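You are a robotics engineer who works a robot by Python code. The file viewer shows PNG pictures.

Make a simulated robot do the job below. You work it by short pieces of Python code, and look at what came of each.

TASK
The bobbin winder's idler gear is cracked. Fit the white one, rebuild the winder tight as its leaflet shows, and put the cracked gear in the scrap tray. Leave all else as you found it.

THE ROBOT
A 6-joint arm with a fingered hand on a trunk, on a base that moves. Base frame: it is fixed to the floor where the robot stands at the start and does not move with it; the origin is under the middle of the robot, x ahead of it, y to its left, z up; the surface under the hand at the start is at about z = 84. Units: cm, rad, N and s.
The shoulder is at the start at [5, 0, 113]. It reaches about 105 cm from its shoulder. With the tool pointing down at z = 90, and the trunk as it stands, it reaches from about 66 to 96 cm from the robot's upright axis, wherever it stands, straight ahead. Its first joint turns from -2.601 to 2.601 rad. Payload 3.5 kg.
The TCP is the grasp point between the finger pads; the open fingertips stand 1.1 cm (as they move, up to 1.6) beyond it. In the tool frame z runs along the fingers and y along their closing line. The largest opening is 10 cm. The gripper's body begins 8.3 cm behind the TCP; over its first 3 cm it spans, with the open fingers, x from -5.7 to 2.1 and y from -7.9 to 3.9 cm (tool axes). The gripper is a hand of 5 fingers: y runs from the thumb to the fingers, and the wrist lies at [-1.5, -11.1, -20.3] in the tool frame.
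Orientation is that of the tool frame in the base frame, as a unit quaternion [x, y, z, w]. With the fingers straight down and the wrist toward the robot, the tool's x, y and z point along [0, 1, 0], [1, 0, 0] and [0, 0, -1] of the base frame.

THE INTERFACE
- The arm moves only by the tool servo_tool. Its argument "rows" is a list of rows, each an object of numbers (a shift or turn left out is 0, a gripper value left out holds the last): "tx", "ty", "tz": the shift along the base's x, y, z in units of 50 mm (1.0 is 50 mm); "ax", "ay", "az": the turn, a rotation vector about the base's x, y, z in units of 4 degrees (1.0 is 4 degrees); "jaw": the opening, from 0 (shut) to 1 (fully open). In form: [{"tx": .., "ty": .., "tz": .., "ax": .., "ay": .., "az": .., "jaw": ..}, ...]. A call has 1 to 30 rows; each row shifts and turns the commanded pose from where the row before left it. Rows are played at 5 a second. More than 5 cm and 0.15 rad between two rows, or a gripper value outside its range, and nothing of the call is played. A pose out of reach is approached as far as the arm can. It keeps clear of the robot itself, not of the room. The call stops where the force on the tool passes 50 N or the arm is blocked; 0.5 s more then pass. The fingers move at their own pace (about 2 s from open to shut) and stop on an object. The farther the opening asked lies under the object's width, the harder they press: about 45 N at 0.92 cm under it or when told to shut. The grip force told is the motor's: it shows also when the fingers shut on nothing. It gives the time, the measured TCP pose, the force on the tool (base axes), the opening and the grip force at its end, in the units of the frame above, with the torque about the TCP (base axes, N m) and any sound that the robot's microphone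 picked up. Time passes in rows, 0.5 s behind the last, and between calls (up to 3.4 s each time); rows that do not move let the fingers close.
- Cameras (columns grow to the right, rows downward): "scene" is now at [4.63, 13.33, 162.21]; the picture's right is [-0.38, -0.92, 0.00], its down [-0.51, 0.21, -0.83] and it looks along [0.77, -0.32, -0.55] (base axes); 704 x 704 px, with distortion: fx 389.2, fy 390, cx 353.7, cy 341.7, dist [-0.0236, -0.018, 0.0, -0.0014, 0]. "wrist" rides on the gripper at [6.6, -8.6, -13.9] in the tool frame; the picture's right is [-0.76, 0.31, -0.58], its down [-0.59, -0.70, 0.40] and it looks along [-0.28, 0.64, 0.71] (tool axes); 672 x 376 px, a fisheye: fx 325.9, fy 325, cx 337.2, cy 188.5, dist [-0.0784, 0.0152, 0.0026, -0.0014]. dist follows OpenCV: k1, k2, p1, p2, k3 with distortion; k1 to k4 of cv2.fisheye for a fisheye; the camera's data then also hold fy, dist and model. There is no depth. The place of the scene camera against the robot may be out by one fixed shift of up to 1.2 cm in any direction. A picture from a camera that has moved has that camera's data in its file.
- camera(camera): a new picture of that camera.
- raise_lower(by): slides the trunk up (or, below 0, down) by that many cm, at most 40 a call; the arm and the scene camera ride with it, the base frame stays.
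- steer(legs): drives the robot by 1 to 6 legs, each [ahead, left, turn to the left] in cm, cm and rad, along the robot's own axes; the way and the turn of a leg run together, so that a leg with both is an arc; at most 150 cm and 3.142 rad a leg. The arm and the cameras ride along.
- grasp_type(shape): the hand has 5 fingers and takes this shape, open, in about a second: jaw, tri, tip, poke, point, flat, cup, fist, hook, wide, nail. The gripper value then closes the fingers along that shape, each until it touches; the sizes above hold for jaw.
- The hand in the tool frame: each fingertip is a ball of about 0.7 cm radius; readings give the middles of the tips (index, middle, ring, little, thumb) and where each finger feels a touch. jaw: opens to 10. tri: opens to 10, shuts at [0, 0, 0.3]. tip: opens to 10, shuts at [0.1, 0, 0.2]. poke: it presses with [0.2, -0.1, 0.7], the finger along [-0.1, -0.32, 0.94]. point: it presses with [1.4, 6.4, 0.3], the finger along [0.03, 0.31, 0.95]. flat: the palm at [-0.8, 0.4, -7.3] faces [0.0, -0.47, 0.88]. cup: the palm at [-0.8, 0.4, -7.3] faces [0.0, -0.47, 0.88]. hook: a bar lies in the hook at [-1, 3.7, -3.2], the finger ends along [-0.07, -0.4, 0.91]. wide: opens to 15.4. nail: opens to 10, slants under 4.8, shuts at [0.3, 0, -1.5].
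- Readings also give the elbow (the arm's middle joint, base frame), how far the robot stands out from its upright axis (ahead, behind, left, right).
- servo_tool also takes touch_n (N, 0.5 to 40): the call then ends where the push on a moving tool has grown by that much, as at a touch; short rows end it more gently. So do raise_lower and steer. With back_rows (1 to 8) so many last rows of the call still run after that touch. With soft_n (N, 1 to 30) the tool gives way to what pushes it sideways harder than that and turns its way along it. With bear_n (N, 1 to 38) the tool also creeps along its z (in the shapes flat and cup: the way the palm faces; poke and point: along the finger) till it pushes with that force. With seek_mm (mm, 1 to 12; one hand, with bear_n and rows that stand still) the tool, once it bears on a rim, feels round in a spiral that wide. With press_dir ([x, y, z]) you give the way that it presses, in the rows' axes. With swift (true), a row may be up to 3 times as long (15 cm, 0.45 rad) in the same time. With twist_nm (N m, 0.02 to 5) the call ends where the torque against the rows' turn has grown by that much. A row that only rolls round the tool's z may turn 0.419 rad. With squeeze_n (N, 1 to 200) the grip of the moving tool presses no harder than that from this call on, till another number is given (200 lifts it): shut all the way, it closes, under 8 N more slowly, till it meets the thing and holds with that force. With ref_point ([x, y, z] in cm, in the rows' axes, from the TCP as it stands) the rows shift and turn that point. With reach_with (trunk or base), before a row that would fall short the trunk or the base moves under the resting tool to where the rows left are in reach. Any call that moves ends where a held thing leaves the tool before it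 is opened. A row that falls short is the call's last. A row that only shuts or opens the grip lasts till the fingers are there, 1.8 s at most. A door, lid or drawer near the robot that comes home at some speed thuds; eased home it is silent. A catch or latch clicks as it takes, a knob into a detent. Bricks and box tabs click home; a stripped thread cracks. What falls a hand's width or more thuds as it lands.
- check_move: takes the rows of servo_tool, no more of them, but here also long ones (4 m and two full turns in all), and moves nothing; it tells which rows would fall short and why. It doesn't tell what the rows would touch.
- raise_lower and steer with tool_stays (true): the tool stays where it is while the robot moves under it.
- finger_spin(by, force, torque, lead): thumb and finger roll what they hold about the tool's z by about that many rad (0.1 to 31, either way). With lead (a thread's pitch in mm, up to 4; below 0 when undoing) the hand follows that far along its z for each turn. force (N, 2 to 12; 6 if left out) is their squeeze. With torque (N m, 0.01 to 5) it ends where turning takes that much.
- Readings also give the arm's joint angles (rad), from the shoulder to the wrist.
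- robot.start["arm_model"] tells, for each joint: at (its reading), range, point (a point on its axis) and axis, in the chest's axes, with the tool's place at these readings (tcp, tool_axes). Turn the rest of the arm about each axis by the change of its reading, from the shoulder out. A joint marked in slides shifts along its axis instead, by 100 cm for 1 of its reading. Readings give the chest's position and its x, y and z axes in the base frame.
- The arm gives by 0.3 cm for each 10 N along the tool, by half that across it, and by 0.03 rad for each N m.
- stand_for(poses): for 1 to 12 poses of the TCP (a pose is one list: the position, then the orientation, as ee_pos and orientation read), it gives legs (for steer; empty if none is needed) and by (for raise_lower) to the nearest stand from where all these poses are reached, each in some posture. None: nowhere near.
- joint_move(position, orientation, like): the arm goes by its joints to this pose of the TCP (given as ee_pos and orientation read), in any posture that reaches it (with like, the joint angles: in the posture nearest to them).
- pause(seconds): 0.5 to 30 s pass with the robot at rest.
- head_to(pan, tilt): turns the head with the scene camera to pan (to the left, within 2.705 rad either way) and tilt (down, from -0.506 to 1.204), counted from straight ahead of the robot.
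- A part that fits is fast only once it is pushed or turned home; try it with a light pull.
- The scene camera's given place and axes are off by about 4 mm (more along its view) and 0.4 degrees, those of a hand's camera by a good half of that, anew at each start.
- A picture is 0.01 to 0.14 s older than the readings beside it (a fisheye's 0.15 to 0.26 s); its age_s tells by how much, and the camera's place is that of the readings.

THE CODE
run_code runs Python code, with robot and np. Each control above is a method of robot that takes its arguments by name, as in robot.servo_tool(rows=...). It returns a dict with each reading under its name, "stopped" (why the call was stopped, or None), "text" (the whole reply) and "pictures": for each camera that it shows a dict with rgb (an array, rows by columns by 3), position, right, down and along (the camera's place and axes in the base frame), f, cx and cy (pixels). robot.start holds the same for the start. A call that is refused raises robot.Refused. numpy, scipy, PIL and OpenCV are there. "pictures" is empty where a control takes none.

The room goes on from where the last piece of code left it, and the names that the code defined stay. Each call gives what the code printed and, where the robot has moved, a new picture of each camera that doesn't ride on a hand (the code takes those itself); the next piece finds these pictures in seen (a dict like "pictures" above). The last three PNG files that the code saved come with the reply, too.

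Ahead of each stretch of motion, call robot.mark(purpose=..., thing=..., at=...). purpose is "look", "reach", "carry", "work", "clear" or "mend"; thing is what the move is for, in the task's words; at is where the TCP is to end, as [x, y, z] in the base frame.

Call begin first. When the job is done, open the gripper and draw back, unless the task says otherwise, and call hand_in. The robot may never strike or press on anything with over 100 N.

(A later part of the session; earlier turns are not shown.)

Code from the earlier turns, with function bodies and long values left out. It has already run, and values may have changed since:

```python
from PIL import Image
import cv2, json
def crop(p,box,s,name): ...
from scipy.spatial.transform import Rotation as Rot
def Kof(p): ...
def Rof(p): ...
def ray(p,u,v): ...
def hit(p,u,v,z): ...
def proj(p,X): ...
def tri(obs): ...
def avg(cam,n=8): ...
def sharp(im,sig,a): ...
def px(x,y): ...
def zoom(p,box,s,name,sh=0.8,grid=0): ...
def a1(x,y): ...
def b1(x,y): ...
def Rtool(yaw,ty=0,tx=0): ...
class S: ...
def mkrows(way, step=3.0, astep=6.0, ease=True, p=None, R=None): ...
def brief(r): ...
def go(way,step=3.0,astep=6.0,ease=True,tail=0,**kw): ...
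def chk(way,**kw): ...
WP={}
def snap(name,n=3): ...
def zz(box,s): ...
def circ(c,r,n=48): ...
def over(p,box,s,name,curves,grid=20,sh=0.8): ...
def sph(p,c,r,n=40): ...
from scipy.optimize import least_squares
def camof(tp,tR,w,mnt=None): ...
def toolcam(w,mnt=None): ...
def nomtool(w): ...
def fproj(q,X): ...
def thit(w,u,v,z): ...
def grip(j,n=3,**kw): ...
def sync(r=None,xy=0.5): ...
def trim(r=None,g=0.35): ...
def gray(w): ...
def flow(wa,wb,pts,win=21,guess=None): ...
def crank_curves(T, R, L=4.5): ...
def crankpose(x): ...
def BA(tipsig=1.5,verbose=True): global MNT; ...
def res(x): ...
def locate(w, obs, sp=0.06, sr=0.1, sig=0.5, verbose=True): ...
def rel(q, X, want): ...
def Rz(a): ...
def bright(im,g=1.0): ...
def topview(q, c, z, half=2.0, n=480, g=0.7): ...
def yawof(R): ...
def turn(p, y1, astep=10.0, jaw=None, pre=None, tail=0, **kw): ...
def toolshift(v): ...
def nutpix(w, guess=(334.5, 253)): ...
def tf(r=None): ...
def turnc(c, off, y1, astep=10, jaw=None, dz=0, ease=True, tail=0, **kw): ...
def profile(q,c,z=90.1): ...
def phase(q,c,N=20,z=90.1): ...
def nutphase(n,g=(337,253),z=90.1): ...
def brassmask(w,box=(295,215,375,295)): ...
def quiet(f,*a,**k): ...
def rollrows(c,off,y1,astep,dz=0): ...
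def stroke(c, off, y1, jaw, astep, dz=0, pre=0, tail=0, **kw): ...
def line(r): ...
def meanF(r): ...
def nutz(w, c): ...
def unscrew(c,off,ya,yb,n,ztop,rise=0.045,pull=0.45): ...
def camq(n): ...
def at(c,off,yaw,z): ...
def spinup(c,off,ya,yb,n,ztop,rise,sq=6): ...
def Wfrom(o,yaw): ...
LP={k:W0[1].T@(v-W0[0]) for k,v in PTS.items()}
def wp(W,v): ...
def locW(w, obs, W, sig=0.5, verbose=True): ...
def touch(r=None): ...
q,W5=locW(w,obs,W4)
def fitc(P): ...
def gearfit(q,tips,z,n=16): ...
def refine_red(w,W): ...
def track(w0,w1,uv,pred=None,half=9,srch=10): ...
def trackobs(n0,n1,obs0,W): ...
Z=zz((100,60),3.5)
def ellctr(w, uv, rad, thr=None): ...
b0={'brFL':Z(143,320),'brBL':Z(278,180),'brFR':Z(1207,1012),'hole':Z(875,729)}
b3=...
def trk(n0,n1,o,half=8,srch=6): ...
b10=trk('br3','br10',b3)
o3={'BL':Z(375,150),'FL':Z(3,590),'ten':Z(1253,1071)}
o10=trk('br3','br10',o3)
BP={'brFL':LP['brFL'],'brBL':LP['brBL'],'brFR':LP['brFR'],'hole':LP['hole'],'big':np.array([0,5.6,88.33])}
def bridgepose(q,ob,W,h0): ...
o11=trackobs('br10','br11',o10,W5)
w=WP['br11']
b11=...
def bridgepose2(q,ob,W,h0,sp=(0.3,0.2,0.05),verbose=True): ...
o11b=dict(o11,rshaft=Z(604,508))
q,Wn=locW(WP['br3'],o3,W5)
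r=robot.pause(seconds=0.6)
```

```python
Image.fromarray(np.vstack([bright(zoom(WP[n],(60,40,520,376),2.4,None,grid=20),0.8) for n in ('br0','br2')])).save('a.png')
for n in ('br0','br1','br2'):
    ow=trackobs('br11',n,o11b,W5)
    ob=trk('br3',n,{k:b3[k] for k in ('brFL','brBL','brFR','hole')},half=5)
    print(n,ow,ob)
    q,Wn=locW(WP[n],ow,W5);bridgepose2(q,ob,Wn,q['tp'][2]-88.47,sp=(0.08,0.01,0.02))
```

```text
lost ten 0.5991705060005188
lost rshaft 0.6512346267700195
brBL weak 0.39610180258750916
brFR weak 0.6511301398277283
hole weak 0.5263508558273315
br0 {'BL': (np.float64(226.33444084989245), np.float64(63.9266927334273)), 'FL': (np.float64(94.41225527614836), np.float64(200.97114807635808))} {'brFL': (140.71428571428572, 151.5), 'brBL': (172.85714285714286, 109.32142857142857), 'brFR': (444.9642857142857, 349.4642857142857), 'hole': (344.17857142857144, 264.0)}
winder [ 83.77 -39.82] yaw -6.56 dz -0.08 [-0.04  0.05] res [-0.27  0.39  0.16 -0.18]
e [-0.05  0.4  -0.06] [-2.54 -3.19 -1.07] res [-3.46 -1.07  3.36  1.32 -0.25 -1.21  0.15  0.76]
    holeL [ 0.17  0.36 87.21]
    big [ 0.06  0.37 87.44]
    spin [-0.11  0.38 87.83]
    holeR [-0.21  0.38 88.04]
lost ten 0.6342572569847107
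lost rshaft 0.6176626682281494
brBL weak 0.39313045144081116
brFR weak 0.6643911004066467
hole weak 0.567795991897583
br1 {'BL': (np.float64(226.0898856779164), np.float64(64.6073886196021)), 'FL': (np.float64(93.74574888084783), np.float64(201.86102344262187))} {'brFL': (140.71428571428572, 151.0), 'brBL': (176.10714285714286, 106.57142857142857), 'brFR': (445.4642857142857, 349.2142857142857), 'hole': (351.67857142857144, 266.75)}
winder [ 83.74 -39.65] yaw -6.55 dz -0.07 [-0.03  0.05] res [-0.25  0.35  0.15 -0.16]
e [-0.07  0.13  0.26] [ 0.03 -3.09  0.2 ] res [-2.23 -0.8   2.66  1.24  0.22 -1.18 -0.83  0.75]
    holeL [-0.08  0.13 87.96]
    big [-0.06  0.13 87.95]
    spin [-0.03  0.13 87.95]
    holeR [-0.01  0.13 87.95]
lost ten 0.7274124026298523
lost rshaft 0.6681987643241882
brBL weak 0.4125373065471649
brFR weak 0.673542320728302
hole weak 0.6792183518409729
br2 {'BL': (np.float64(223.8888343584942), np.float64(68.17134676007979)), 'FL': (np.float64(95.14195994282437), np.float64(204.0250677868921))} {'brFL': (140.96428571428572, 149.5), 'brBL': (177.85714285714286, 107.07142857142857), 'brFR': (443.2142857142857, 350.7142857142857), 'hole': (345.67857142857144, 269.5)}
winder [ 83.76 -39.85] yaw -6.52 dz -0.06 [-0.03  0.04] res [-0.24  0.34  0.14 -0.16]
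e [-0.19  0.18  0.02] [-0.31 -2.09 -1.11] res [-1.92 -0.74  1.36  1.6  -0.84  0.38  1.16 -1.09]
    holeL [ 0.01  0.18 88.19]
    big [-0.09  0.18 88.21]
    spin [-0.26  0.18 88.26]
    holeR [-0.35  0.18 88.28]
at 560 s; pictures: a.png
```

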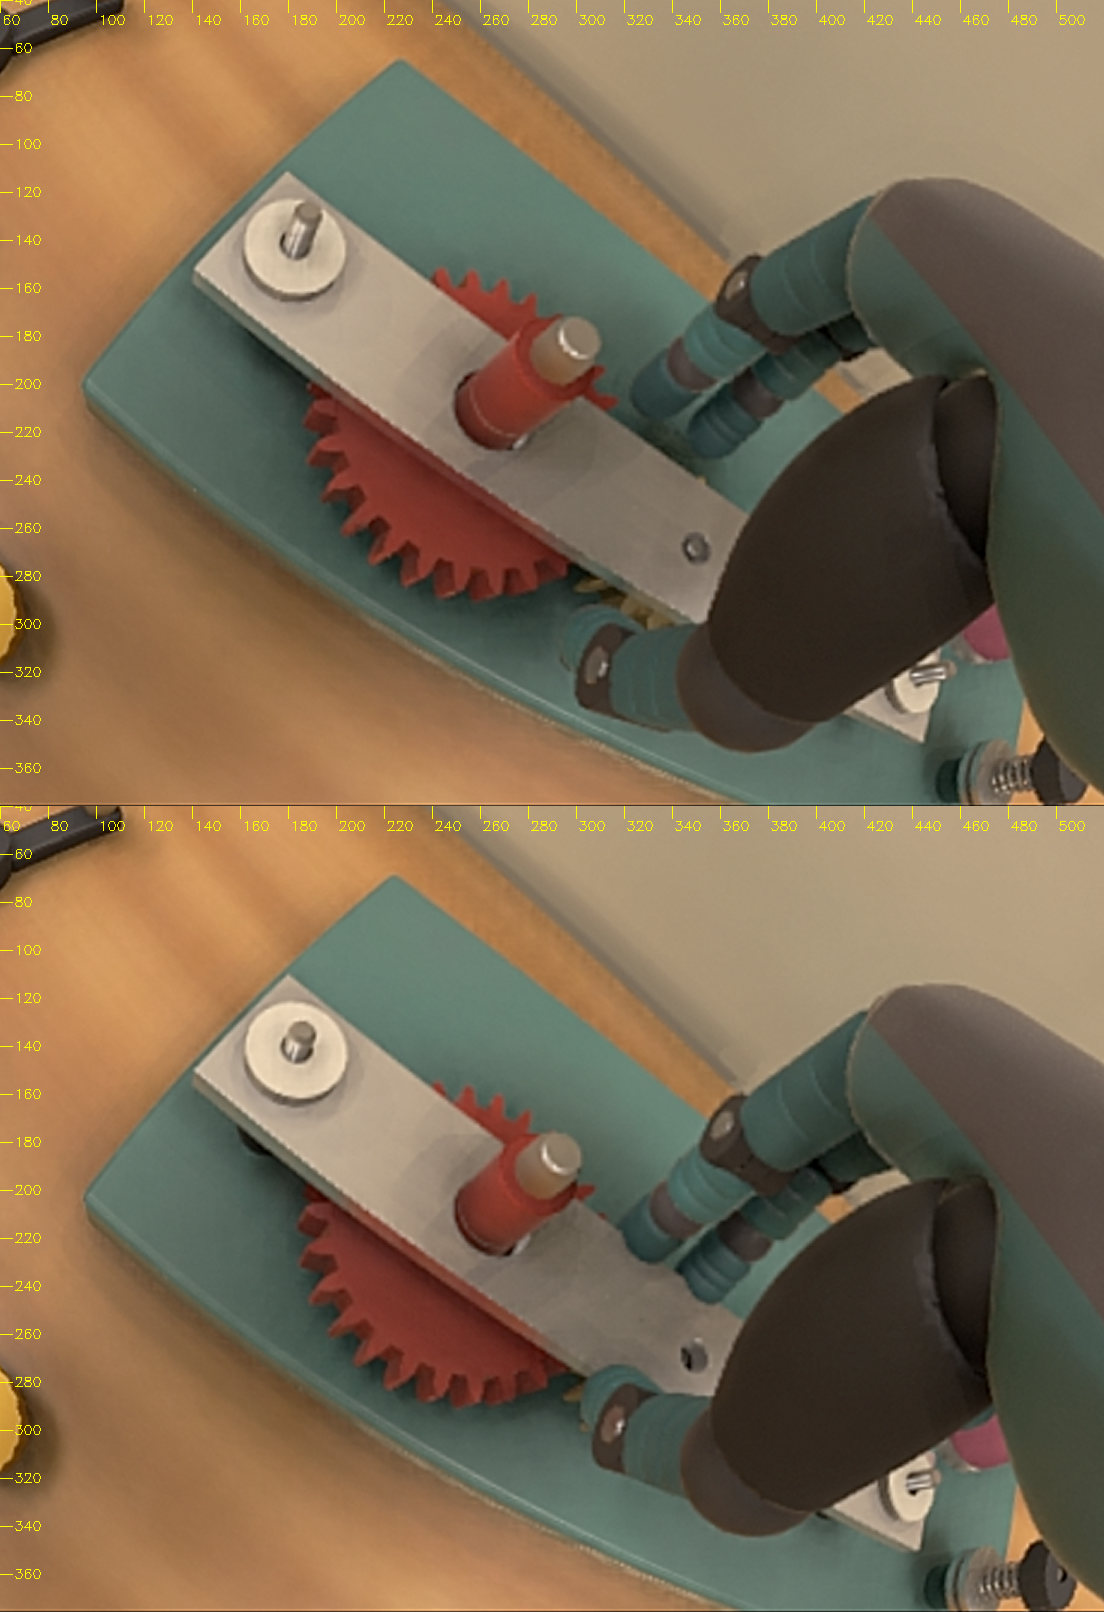

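```python
Y=lambda x,y:(60+x/2.4,40+(y-806)/2.4);Y0=lambda x,y:(60+x/2.4,40+y/2.4)
ow2={'BL':Y(394,875),'FL':Y(84,1197),'ten':Y(1061,1574),'rshaft':Y(560,1155)}
ob2={'brFL':Y(192,1072),'brBL':Y(288,974),'brFR':Y(918,1550),'hole':Y(694,1356),'wL':Y(296,1049),'wR':Y(913,1484)}
q,Wn=locW(WP['br2'],ow2,W5);bridgepose2(q,ob2,Wn,q['tp'][2]-88.47,sp=(0.1,0.02,0.03))
ow0={'BL':Y0(400,59),'FL':Y0(83,384),'ten':Y0(1073,764),'rshaft':Y0(579,340)}
ob0={'brFL':Y0(194,267),'brBL':Y0(287,171),'brFR':Y0(924,741),'hole':Y0(695,548),'wL':Y0(295,245),'wR':Y0(917,678)}
q,Wn=locW(WP['br0'],ow0,W5);bridgepose2(q,ob0,Wn,0,sp=(0.05,0.005,0.005))
```

```text
winder [ 83.63 -39.81] yaw -7.14 dz -0.01 [-0.04  0.09] res [ 0.2   0.59 -0.27  0.26 -0.09  0.01  0.08 -0.49]
e [-0.07  0.    0.03] [ 0.6  -1.08  0.31] res [ 0.09 -0.06 -0.   -0.02  0.14 -0.17 -0.21  0.23]
    holeL [-0.11  0.01 88.39]
    big [-0.08  0.01 88.33]
    spin [-0.03  0.01 88.24]
    holeR [-0.01  0.01 88.19]
    wL on bridge [0.13 0.01 0.  ]
    wR on bridge [ 0.08 -0.2   0.  ]
winder [ 83.68 -39.84] yaw -6.99 dz 0.00 [-0.29  0.09] res [ 0.29  0.51  0.05  0.58  0.32  0.17 -0.27 -0.85]
e [-0.03  0.06  0.06] [-0.25  0.05  0.23] res [-0.2   0.04  0.32  0.09 -0.28 -0.15 -0.03  0.04]
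    holeL [-0.07  0.06 87.75]
    big [-0.05  0.06 87.77]
    spin [-0.01  0.06 87.81]
    holeR [ 0.01  0.06 87.83]
    wL on bridge [ 0.1   0.02 -0.  ]
    wR on bridge [-0.01 -0.24  0.  ]
at 560 s; pictures: none, as the robot has not moved
```

```python
robot.mark(purpose="carry",thing="bridge",at=[84.1,-38.4,88.6])
Ww=Wfrom((83.66,-39.83),-7.05)
def rot_about(p,R,P,axis,deg):
    Q=Rot.from_rotvec(np.array(axis)*np.radians(deg)).as_matrix();return P+Q@(p-P),Q@R
xw=Ww[1][:,0]
p1=S.p+0.15*xw;R1=Rz(-0.4)@S.R
PR=wp(Ww,[0,-7.98,90.15])
p2,R2=rot_about(p1,R1,PR,xw,-2.2)
print(p2-p1)
r=go([(p1,R1,None),(p1+[0,0,-0.01],R1,None),(p2,R2,None)],step=0.12,astep=0.8,ease=False,tail=3,touch_n=2.5)
w=snap('br12',4)
Image.fromarray(bright(zoom(w,(80,60,520,376),3,None,grid=20),0.8)).save('a.png')
```

```text
[ 0.    0.04 -0.36]
t 561.5 pos [84.12, -38.27, 91.04] d [0.02 0.11 0.15] drot [ 0.26  0.18 -0.06] F [-0.2, 0.2, -0.9] T [0.01, -0.02, -0.02] gap 2.5 gf 10.0 stop None
   > mean force: [0.04, 0.11, -1.0]
   > touch: [[0.78, 1.39, 0.33], [-0.97, 1.33, 0.43], -, -, [-0.08, -1.92, 0.22]]
   > joints allow a turn about the tool's z of: [1.92, -1.396]
at 562 s; pictures: scene, a.png
```

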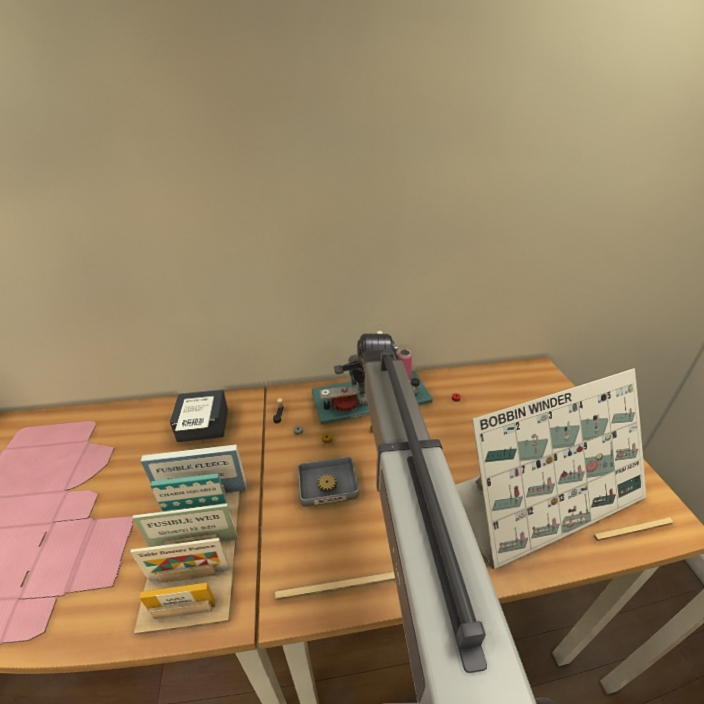

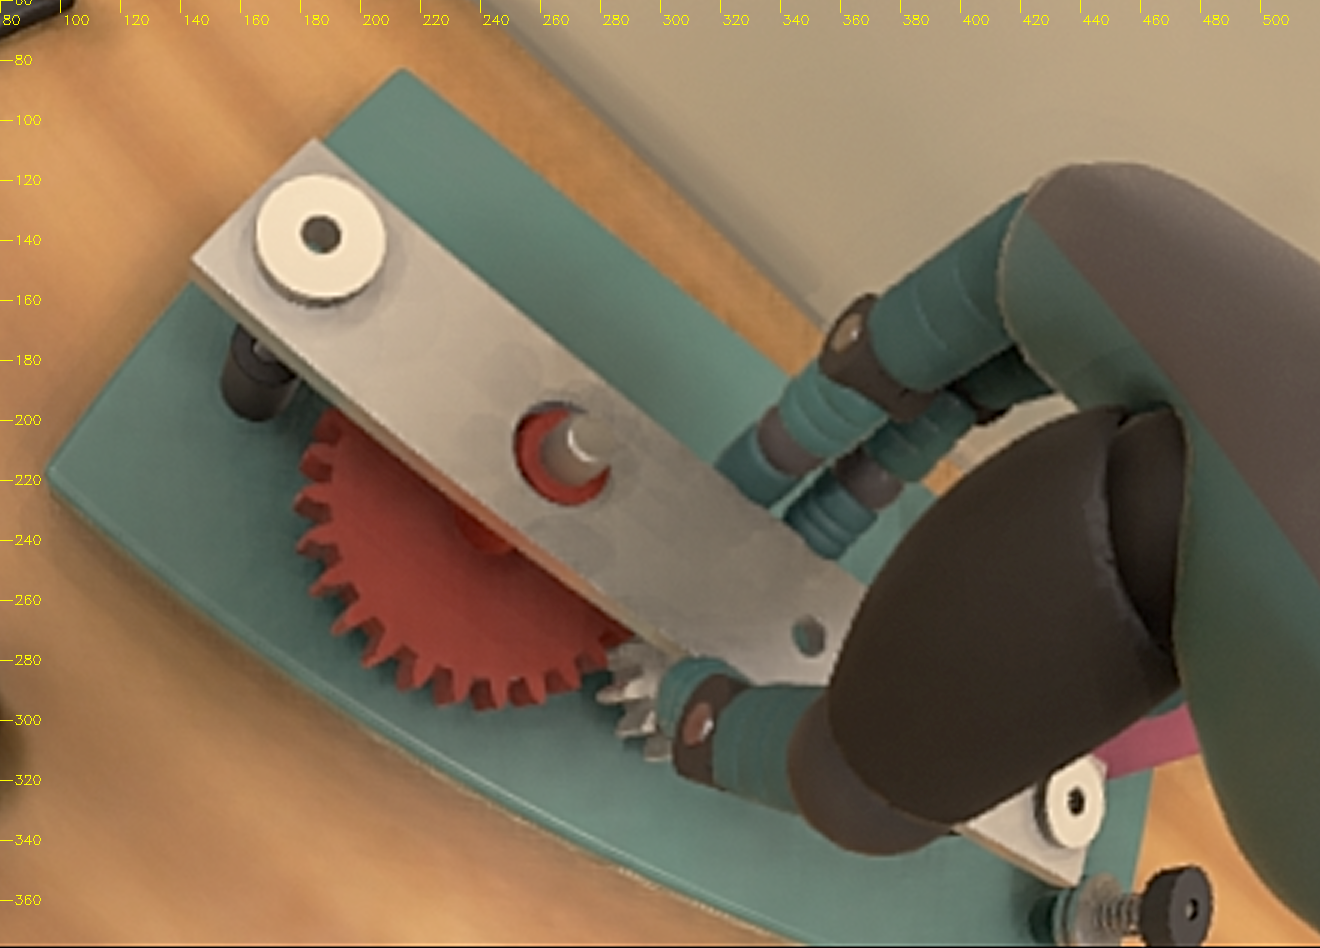

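```python
Z=zz((80,60),3)
ow={'BL':Z(402,68),'FL':Z(47,472),'ten':Z(1191,909),'rshaft':Z(592,438)}
ob={'brFL':Z(191,259),'brBL':Z(316,138),'brFR':Z(1077,880),'hole':Z(809,636),'wL':Z(321,234),'wR':Z(1076,802)}
q,Wn=locW(WP['br12'],ow,W5);e,out=bridgepose2(q,ob,Wn,q['tp'][2]-88.47,sp=(0.15,0.2,0.03))
w=WP['br12']
Image.fromarray(np.hstack([bright(zoom(WP['br11'],(390,290,470,370),8,None,grid=10),0.7),bright(zoom(w,(390,290,470,370),8,None,grid=10),0.7)])).save('a.png')
Image.fromarray(np.hstack([bright(zoom(WP['br11'],(135,95,225,200),7,None,grid=10),0.9),bright(zoom(w,(135,95,225,200),7,None,grid=10),0.9)])).save('b.png')
```

```text
winder [ 83.71 -39.85] yaw -7.03 dz -0.00 [-0.08  0.02] res [ 0.61  0.38 -0.33 -0.11  0.27 -0.38 -0.28  0.12]
e [-0.02  0.06  0.05] [ 0.64 -0.87 -1.42] res [ 0.13 -0.06 -0.24  0.13 -0.17  0.16  0.23 -0.19]
    holeL [ 0.23  0.06 90.37]
    big [ 0.09  0.06 90.31]
    spin [-0.12  0.07 90.21]
    holeR [-0.24  0.07 90.16]
    wL on bridge [ 0.1   0.06 -0.  ]
    wR on bridge [ 0.07 -0.36  0.  ]
at 562 s; pictures: a.png, b.png
```

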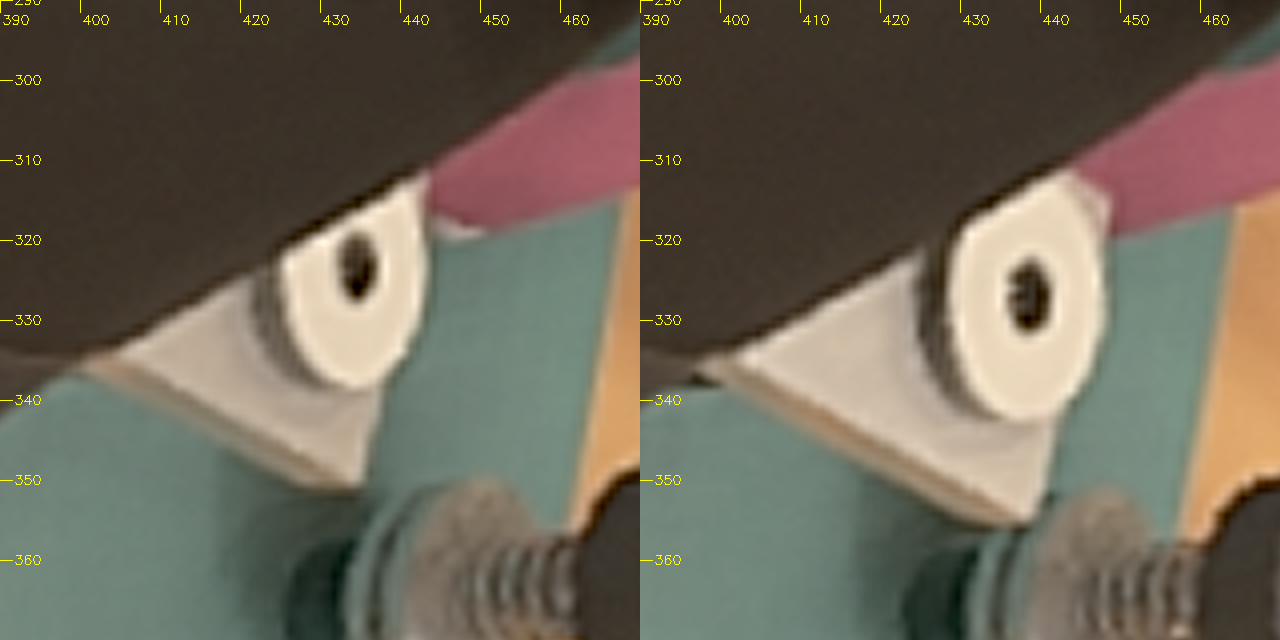

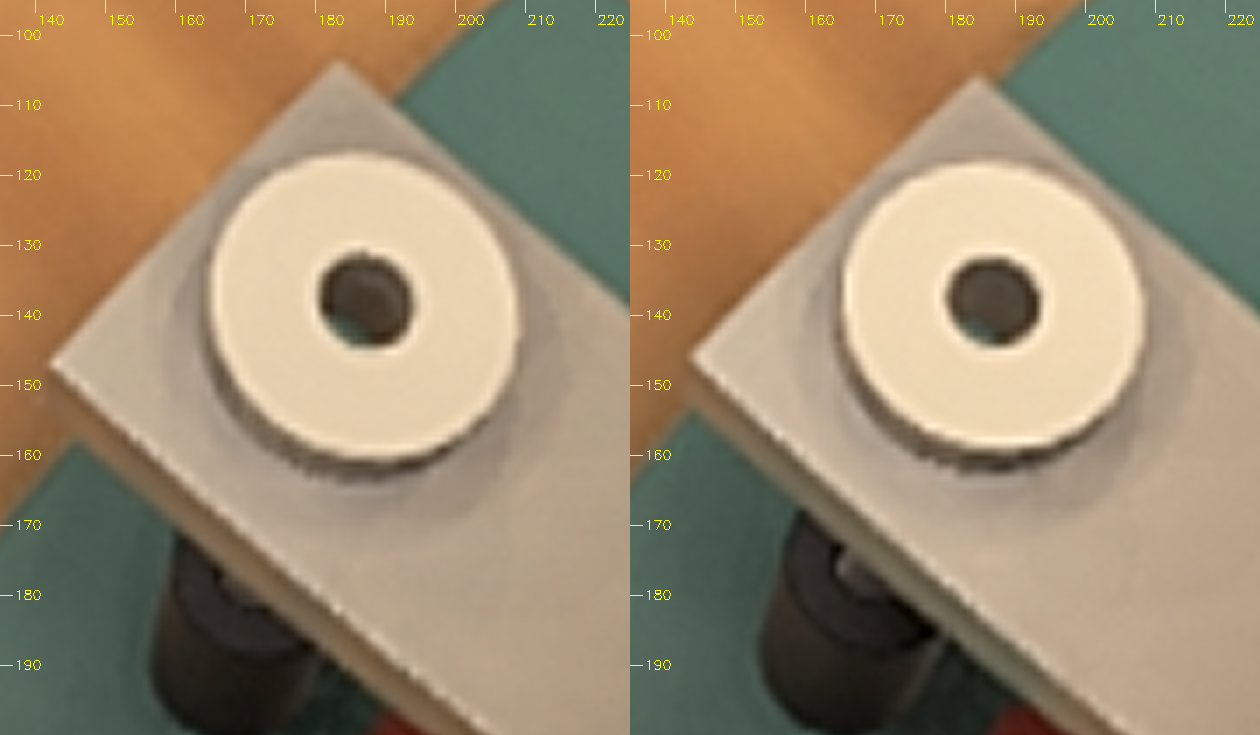

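```python
ob['brFR']=(439.1,354.6);ob['wR']=(438.6,327.0);ob['brFL']=(143.7,146.0);ob['brBL']=(184.7,105.5);ob['wL']=(186.8,138.0)
e,out=bridgepose2(q,ob,Wn,q['tp'][2]-88.47,sp=(0.15,0.2,0.03))
dL=-0.09-out['holeL'][0];dR=-0.01-out['holeR'][0]
dyaw=np.degrees((dR-dL)/18.88);dx=dR+(dL-dR)*(9.38/18.88)
print(dyaw,dx)
p1=S.p+dx*xw+[0,0,0.08];R1=Rz(dyaw)@S.R
r=go([(p1,R1,None)],step=0.1,astep=0.6,ease=False,tail=3,touch_n=2.5)
w=snap('br13',4)
ob13=trk('br12','br13',ob,half=5,srch=8);ow13=trackobs('br12','br13',ow,Wn)
q,Wn=locW(w,ow13,W5);e,out=bridgepose2(q,ob13,Wn,q['tp'][2]-88.47,sp=(0.15,0.2,0.03))
Image.fromarray(bright(zoom(w,(80,60,520,376),3,None,grid=20),0.8)).save('a.png')
```

```text
e [-0.05  0.09  0.08] [ 0.34 -1.35 -1.74] res [-0.28 -0.18  0.28  0.25 -0.02 -0.13 -0.01  0.06]
    holeL [ 0.25  0.09 90.35]
    big [ 0.09  0.09 90.32]
    spin [-0.18  0.1  90.26]
    holeR [-0.32  0.1  90.23]
    wL on bridge [0.09 0.03 0.  ]
    wR on bridge [ 0.13 -0.27  0.  ]
1.9782034908183184 -0.009819536766242198
t 563.1 pos [84.13, -38.41, 91.01] d [ 0.04 -0.03  0.04] drot [ 0.18  0.15 -0.08] F [0.5, -0.8, -1.6] T [-0.01, 0.03, 0.01] gap 2.49 gf 10.3 stop None
   > mean force: [0.18, 0.18, -0.72]
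   > touch: [[0.87, 1.28, 0.38], [-0.89, 1.29, 0.42], -, -, [-0.17, -1.91, 0.3]]
   > joints allow a turn about the tool's z of: [1.92, -1.396]
winder [ 83.76 -39.85] yaw -6.64 dz 0.07 [-0.03  0.13] res [ 0.01  0.55 -0.51  0.55 -0.06  0.32  0.43 -1.55]
e [-0.13 -0.01  0.08] [ 0.39 -1.34  1.27] res [-0.06 -0.14  0.02  0.19 -0.07 -0.03  0.07 -0.  ]
    holeL [-0.33 -0.01 90.47]
    big [-0.21 -0.01 90.44]
    spin [-0.02 -0.01 90.38]
    holeR [ 0.09 -0.   90.35]
    wL on bridge [ 0.08  0.04 -0.  ]
    wR on bridge [ 0.13 -0.26 -0.  ]
at 563 s; pictures: scene, a.png
```

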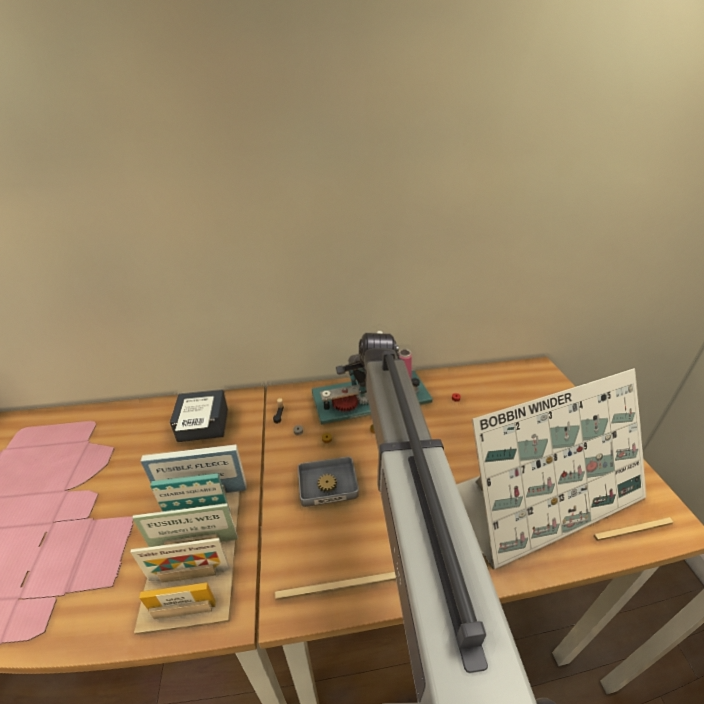

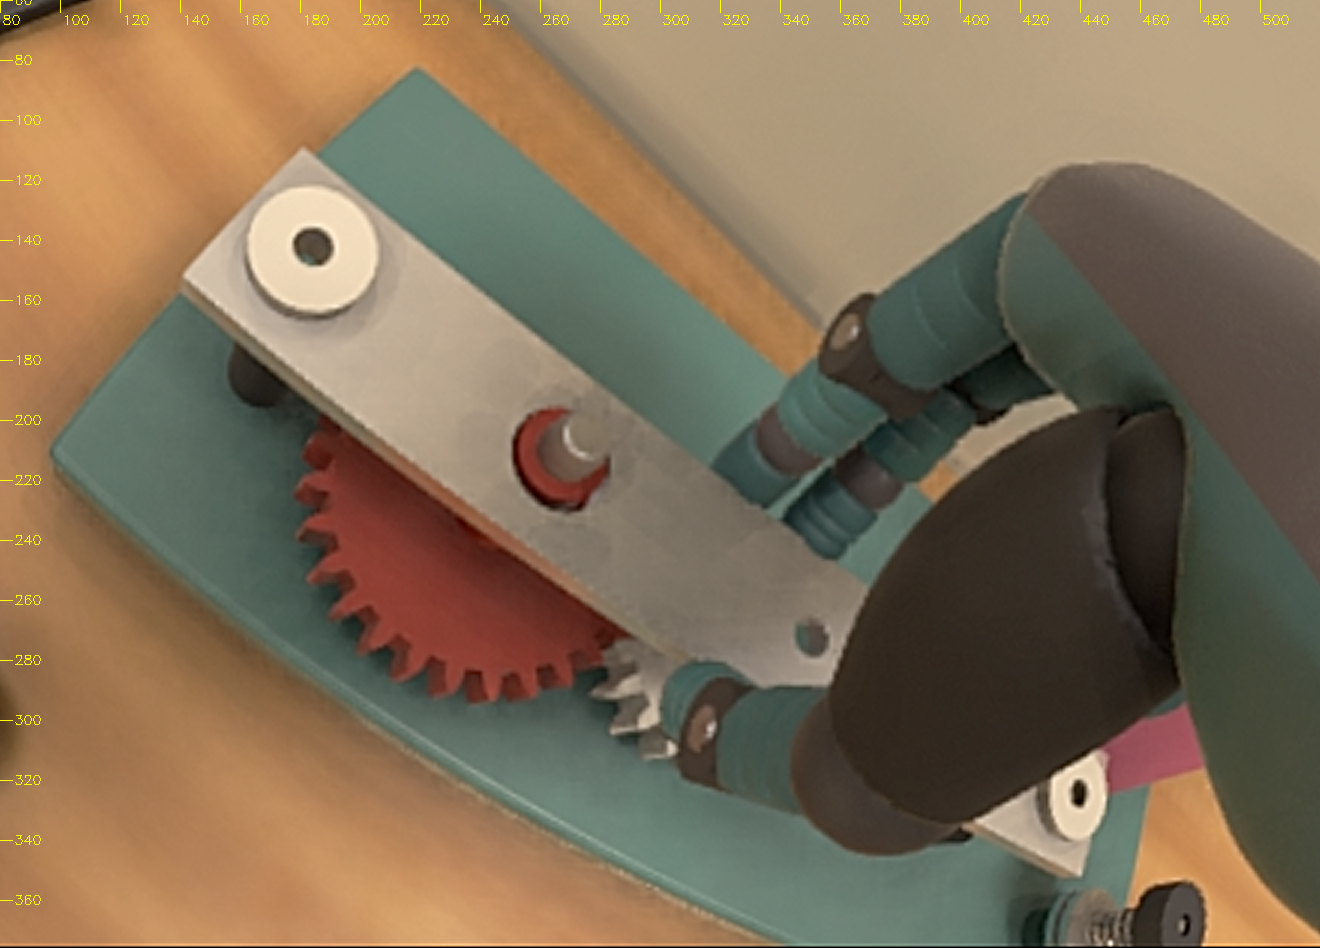

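```python
def measB(n0,n1,ob0,ow0,W):
    w=snap(n1,4)
    ob=trk(n0,n1,ob0,half=5,srch=8);ow=trackobs(n0,n1,ow0,W)
    q,Wn=locW(w,ow,W5);e,out=bridgepose2(q,ob,Wn,q['tp'][2]-88.47,sp=(0.15,0.2,0.03))
    Image.fromarray(bright(zoom(w,(80,60,520,376),3,None,grid=20),0.8)).save('a.png')
    return ob,ow,Wn,out
p1=S.p+0.06*xw+[0,0.02,-0.12];R1=Rz(-0.95)@S.R
r=go([(p1,R1,None)],step=0.1,astep=0.5,ease=False,tail=3,touch_n=2.5)
print(r['fingertips'])
ob14,ow14,Wn,out=measB('br13','br14',ob13,ow13,Wn)
```

```text
t 564.4 pos [84.14, -38.2, 90.99] d [-0.01  0.17  0.14] drot [ 0.18  0.13 -0.11] F [-0.6, 0.1, -1.0] T [0.01, 0.01, 0.0] gap 2.47 gf 9.7 stop None
   > mean force: [0.46, 0.21, -0.93]
   > touch: [[0.86, 1.36, 0.36], [-0.84, 1.28, 0.34], -, -, [-0.08, -1.89, 0.34]]
   > joints allow a turn about the tool's z of: [1.92, -1.396]
[[0.87, 1.85, 0.4], [-0.91, 1.73, 0.4], [-2.33, -1.97, -5.43], [-3.2, -1.62, -6.29], [-0.06, -2.45, 0.33]]
winder [ 83.74 -39.86] yaw -6.75 dz 0.01 [-0.09  0.07] res [ 0.23  0.45 -0.17  0.32  0.13  0.07 -0.07 -0.54]
e [-0.11  0.07  0.08] [ 0.6  -1.26  0.8 ] res [-0.13 -0.15  0.09  0.22 -0.08 -0.03  0.08 -0.02]
    holeL [-0.24  0.08 90.36]
    big [-0.16  0.08 90.3 ]
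    spin [-0.04  0.08 90.21]
    holeR [ 0.03  0.08 90.16]
    wL on bridge [ 0.08  0.04 -0.  ]
    wR on bridge [ 0.13 -0.28  0.  ]
at 564 s; pictures: scene, a.png
```

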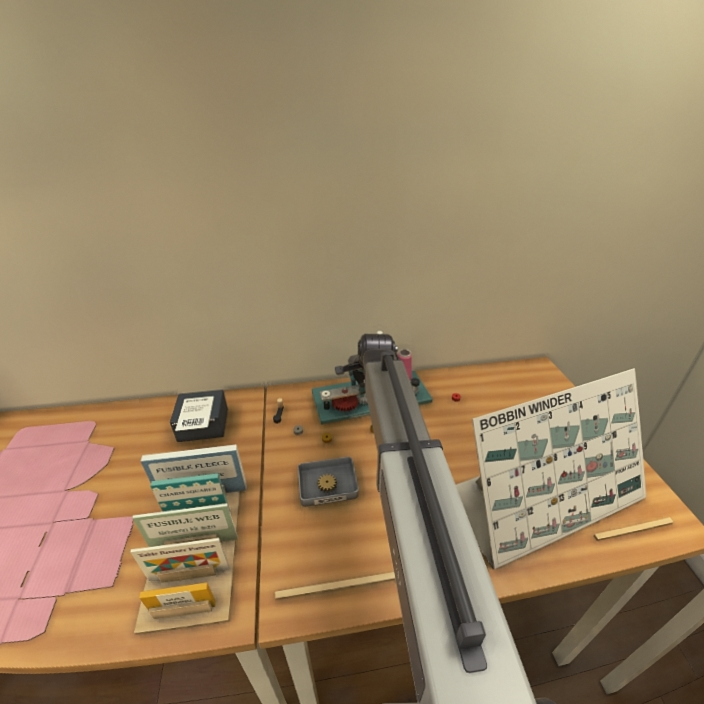

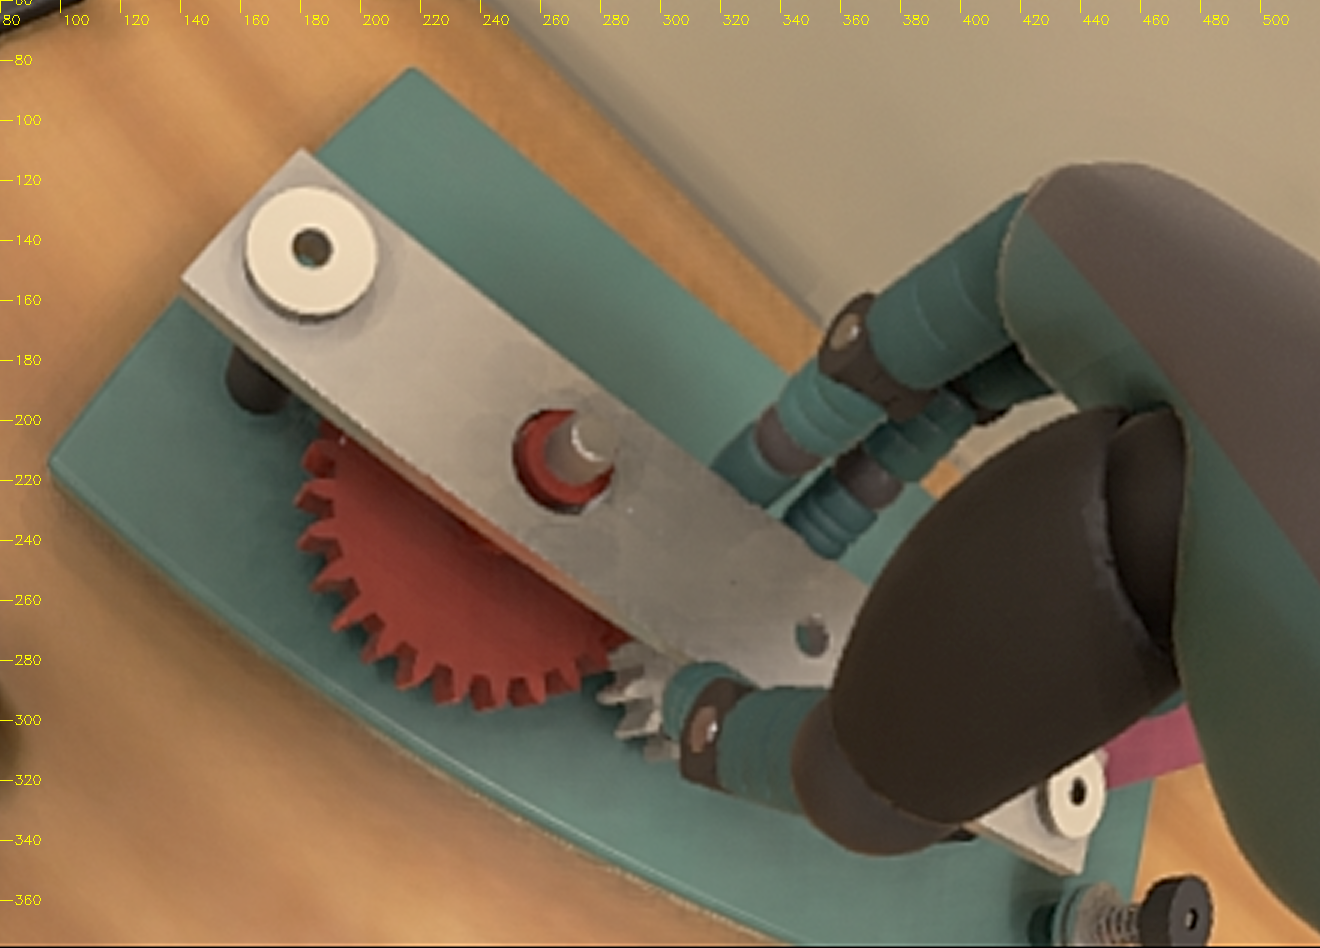

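```python
p1=S.p+0.06*xw+[0,-0.06,0.0];R1=Rz(-0.55)@S.R
r=go([(p1,R1,None),(p1+[0,0,-0.005],R1,None),(p1+[0,0,-0.45],R1,None)],step=0.09,astep=0.3,ease=False,tail=3,touch_n=2.5)
print(r['fingertips'])
ob15,ow15,Wn,out=measB('br14','br15',ob14,ow14,Wn)
```

```text
t 566.6 pos [84.2, -38.41, 90.48] d [-0.01  0.02  0.08] drot [0.1  0.21 0.2 ] F [-0.7, 0.8, -1.7] T [0.01, -0.01, 0.04] gap 2.5 gf 10.3 stop None
   > mean force: [-0.19, -0.39, -0.68]
   > touch: [[0.89, 1.32, 0.38], [-0.91, 1.35, 0.45], -, -, [0.03, -1.93, 0.26]]
   > joints allow a turn about the tool's z of: [1.92, -1.396]
[[0.87, 1.85, 0.4], [-0.91, 1.73, 0.4], [-2.33, -1.97, -5.43], [-3.2, -1.62, -6.29], [0.03, -2.45, 0.35]]
winder [ 83.73 -39.83] yaw -6.72 dz 0.05 [-0.06  0.06] res [ 0.3   0.28 -0.32  0.39  0.11  0.09  0.03 -0.55]
e [-0.03 -0.02  0.08] [-0.2  -1.51 -0.58] res [-0.22 -0.19  0.17  0.28 -0.08 -0.05  0.09 -0.03]
    holeL [ 0.08 -0.02 89.82]
    big [ 0.03 -0.02 89.83]
    spin [-0.06 -0.02 89.86]
    holeR [-0.11 -0.02 89.88]
    wL on bridge [0.09 0.03 0.  ]
    wR on bridge [ 0.12 -0.23 -0.  ]
at 567 s; pictures: scene, a.png
```

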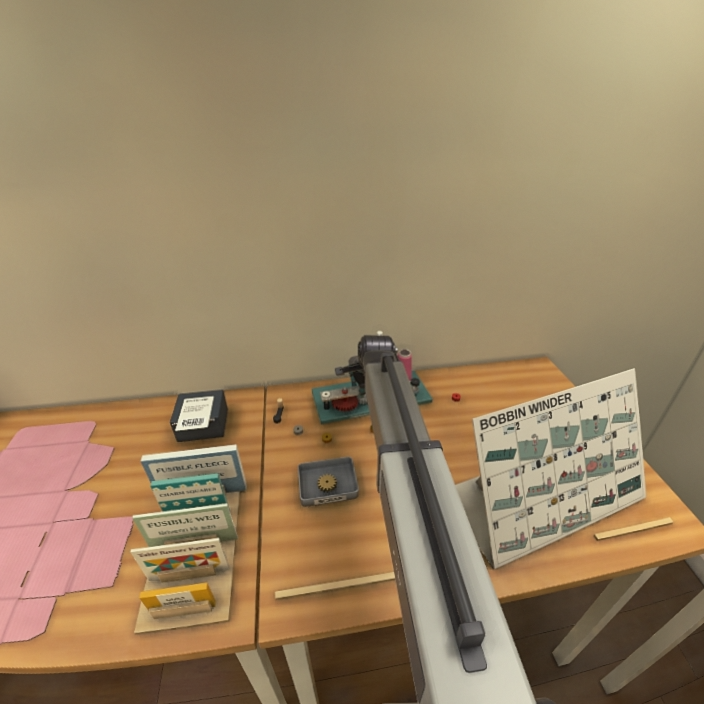

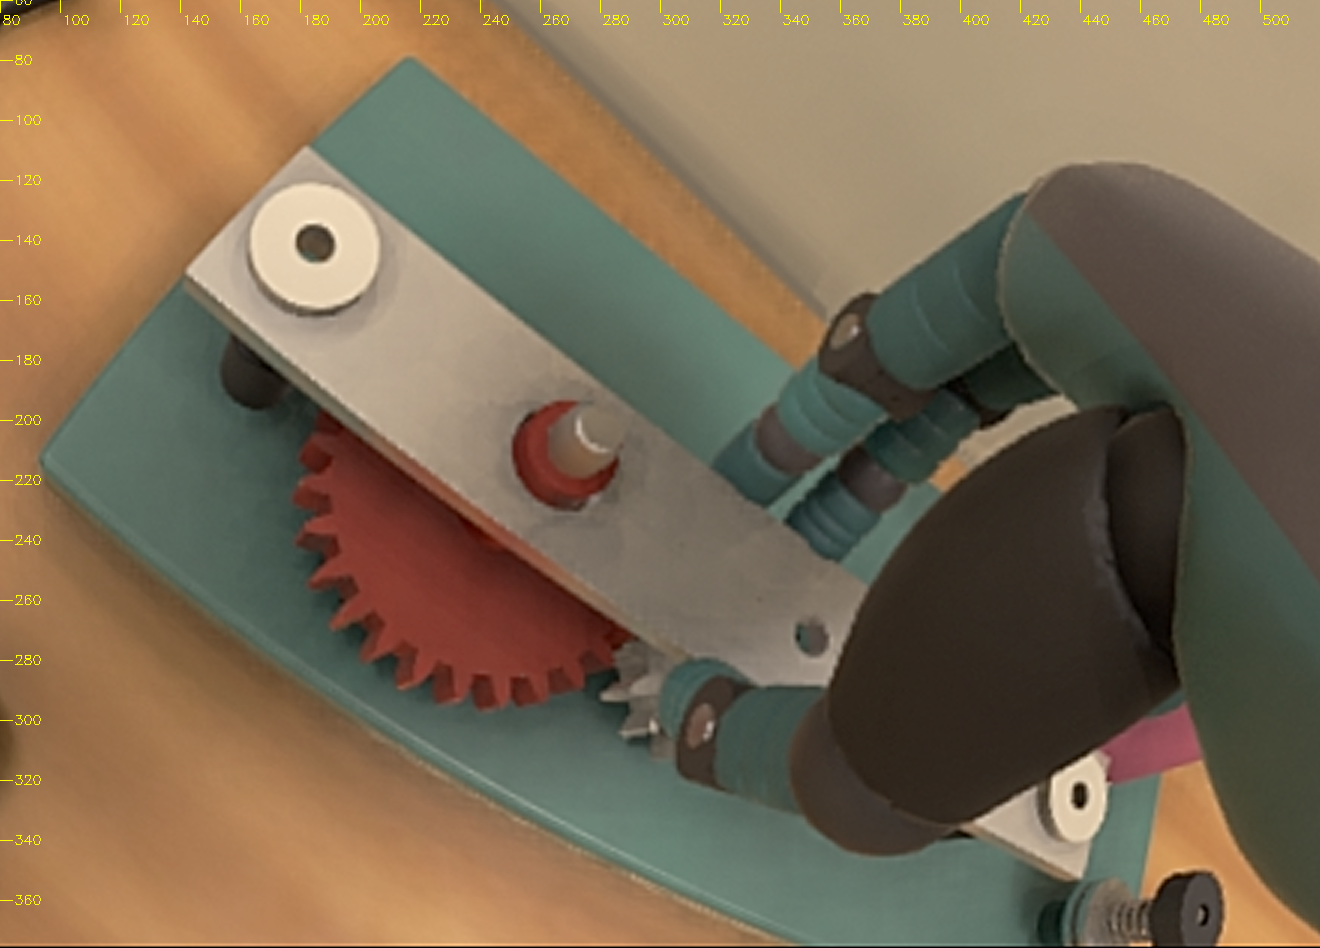

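```python
p1=S.p-0.04*xw+[0,0.02,0.0];R1=Rz(0.5)@S.R
r=go([(p1,R1,None),(p1+[0,0,-0.3],R1,None)],step=0.09,astep=0.3,ease=False,tail=3,touch_n=2.5)
print(r['fingertips'])
ob16,ow16,Wn,out=measB('br15','br16',ob15,ow15,Wn)
w=WP['br16']
Image.fromarray(np.hstack([bright(zoom(w,(150,110,220,180),9,None,grid=10),0.6),bright(zoom(w,(400,295,470,365),9,None,grid=10),0.6)])).save('b.png')
```

```text
t 568.6 pos [84.28, -38.26, 90.16] d [0.11 0.15 0.06] drot [ 0.09  0.04 -0.39] F [-0.2, 0.2, 0.4] T [0.01, 0.0, 0.05] gap 2.51 gf 10.1 stop None
   > mean force: [-0.59, -0.14, -1.11]
   > touch: [[0.9, 1.25, 0.34], [-0.87, 1.26, 0.39], -, -, [0.02, -1.92, 0.33]]
   > joints allow a turn about the tool's z of: [1.92, -1.396]
[[0.87, 1.85, 0.4], [-1.03, 1.76, 0.42], [-2.33, -1.97, -5.43], [-3.2, -1.62, -6.29], [0.03, -2.45, 0.35]]
winder [ 83.81 -39.82] yaw -6.53 dz 0.08 [-0.1   0.07] res [ 0.25  0.31 -0.26  0.39  0.3   0.16 -0.02 -0.62]
e [-0.04 -0.02  0.07] [ 0.91 -1.52 -0.65] res [-0.28 -0.22  0.15  0.4  -0.21  0.07  0.28 -0.21]
    holeL [ 0.08 -0.01 89.68]
    big [ 0.03 -0.01 89.6 ]
    spin [-0.07 -0.01 89.46]
    holeR [-0.12 -0.01 89.38]
    wL on bridge [ 0.07  0.02 -0.  ]
    wR on bridge [ 0.11 -0.24 -0.  ]
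at 569 s; pictures: scene, a.png, b.png
```

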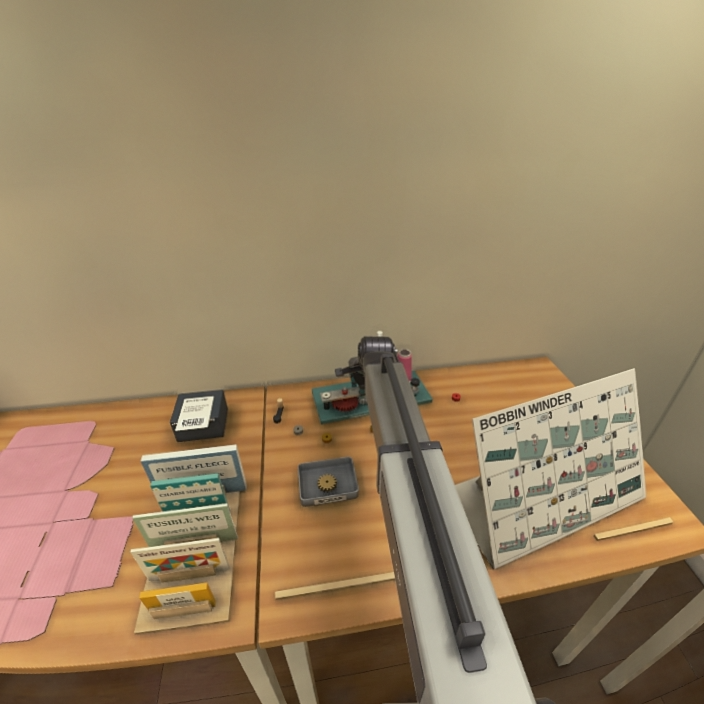

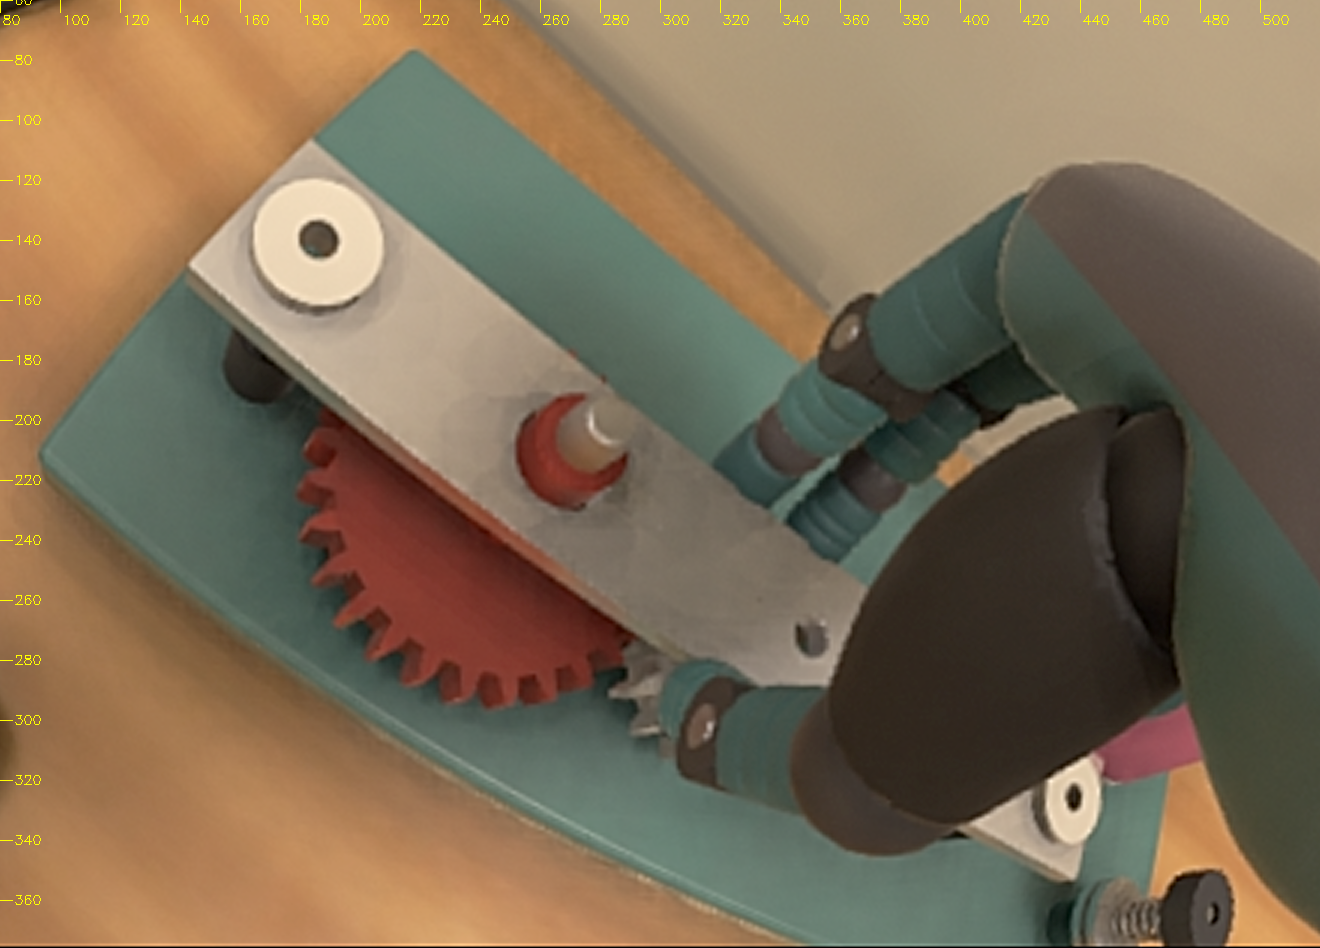

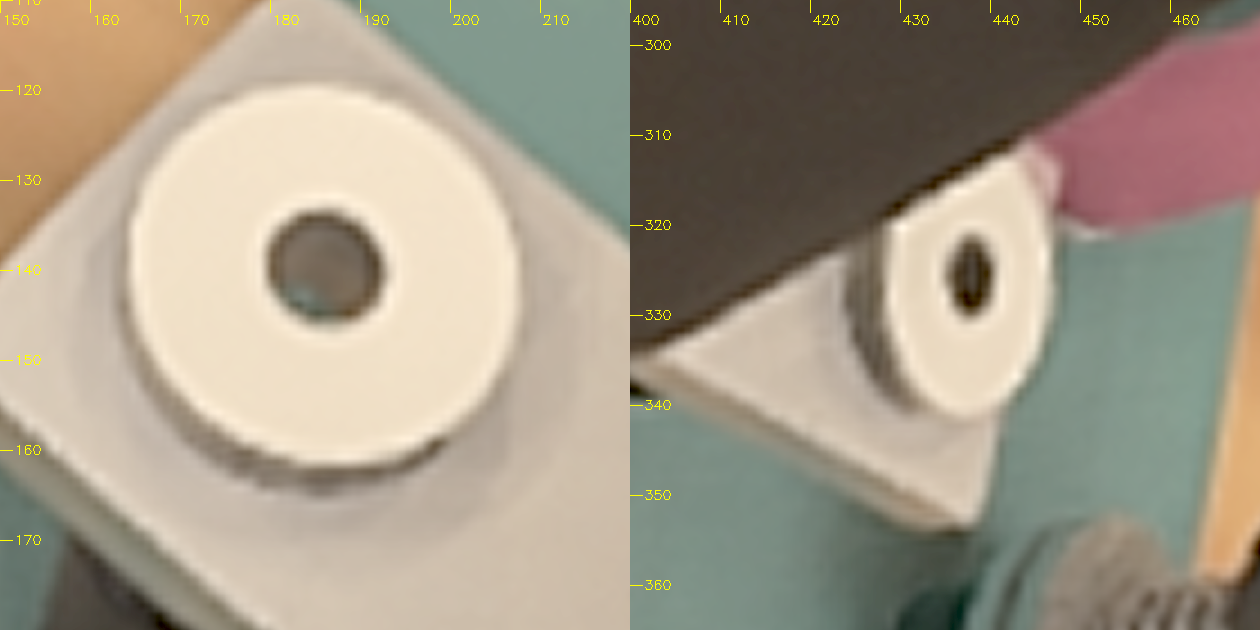

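```python
L=[]
for n,ob_ in (('br2',ob2),('br3',b3),('br14',ob14),('br15',ob15),('br16',ob16)):
    w=WP[n];u,v=ob_['wR'];u2,v2=ob_['wL']
    L.append(np.vstack([bright(zoom(w,(u-18,v-22,u+16,v+32),8,None),1.0)[:432,:272],bright(zoom(w,(u2-9.72,v2-9.72,u2+9.72,v2+9.72),14,None),0.55)[:272,:272]]))
Image.fromarray(np.hstack(L)).save('a.png')
```

```text
at 569 s; pictures: a.png
```

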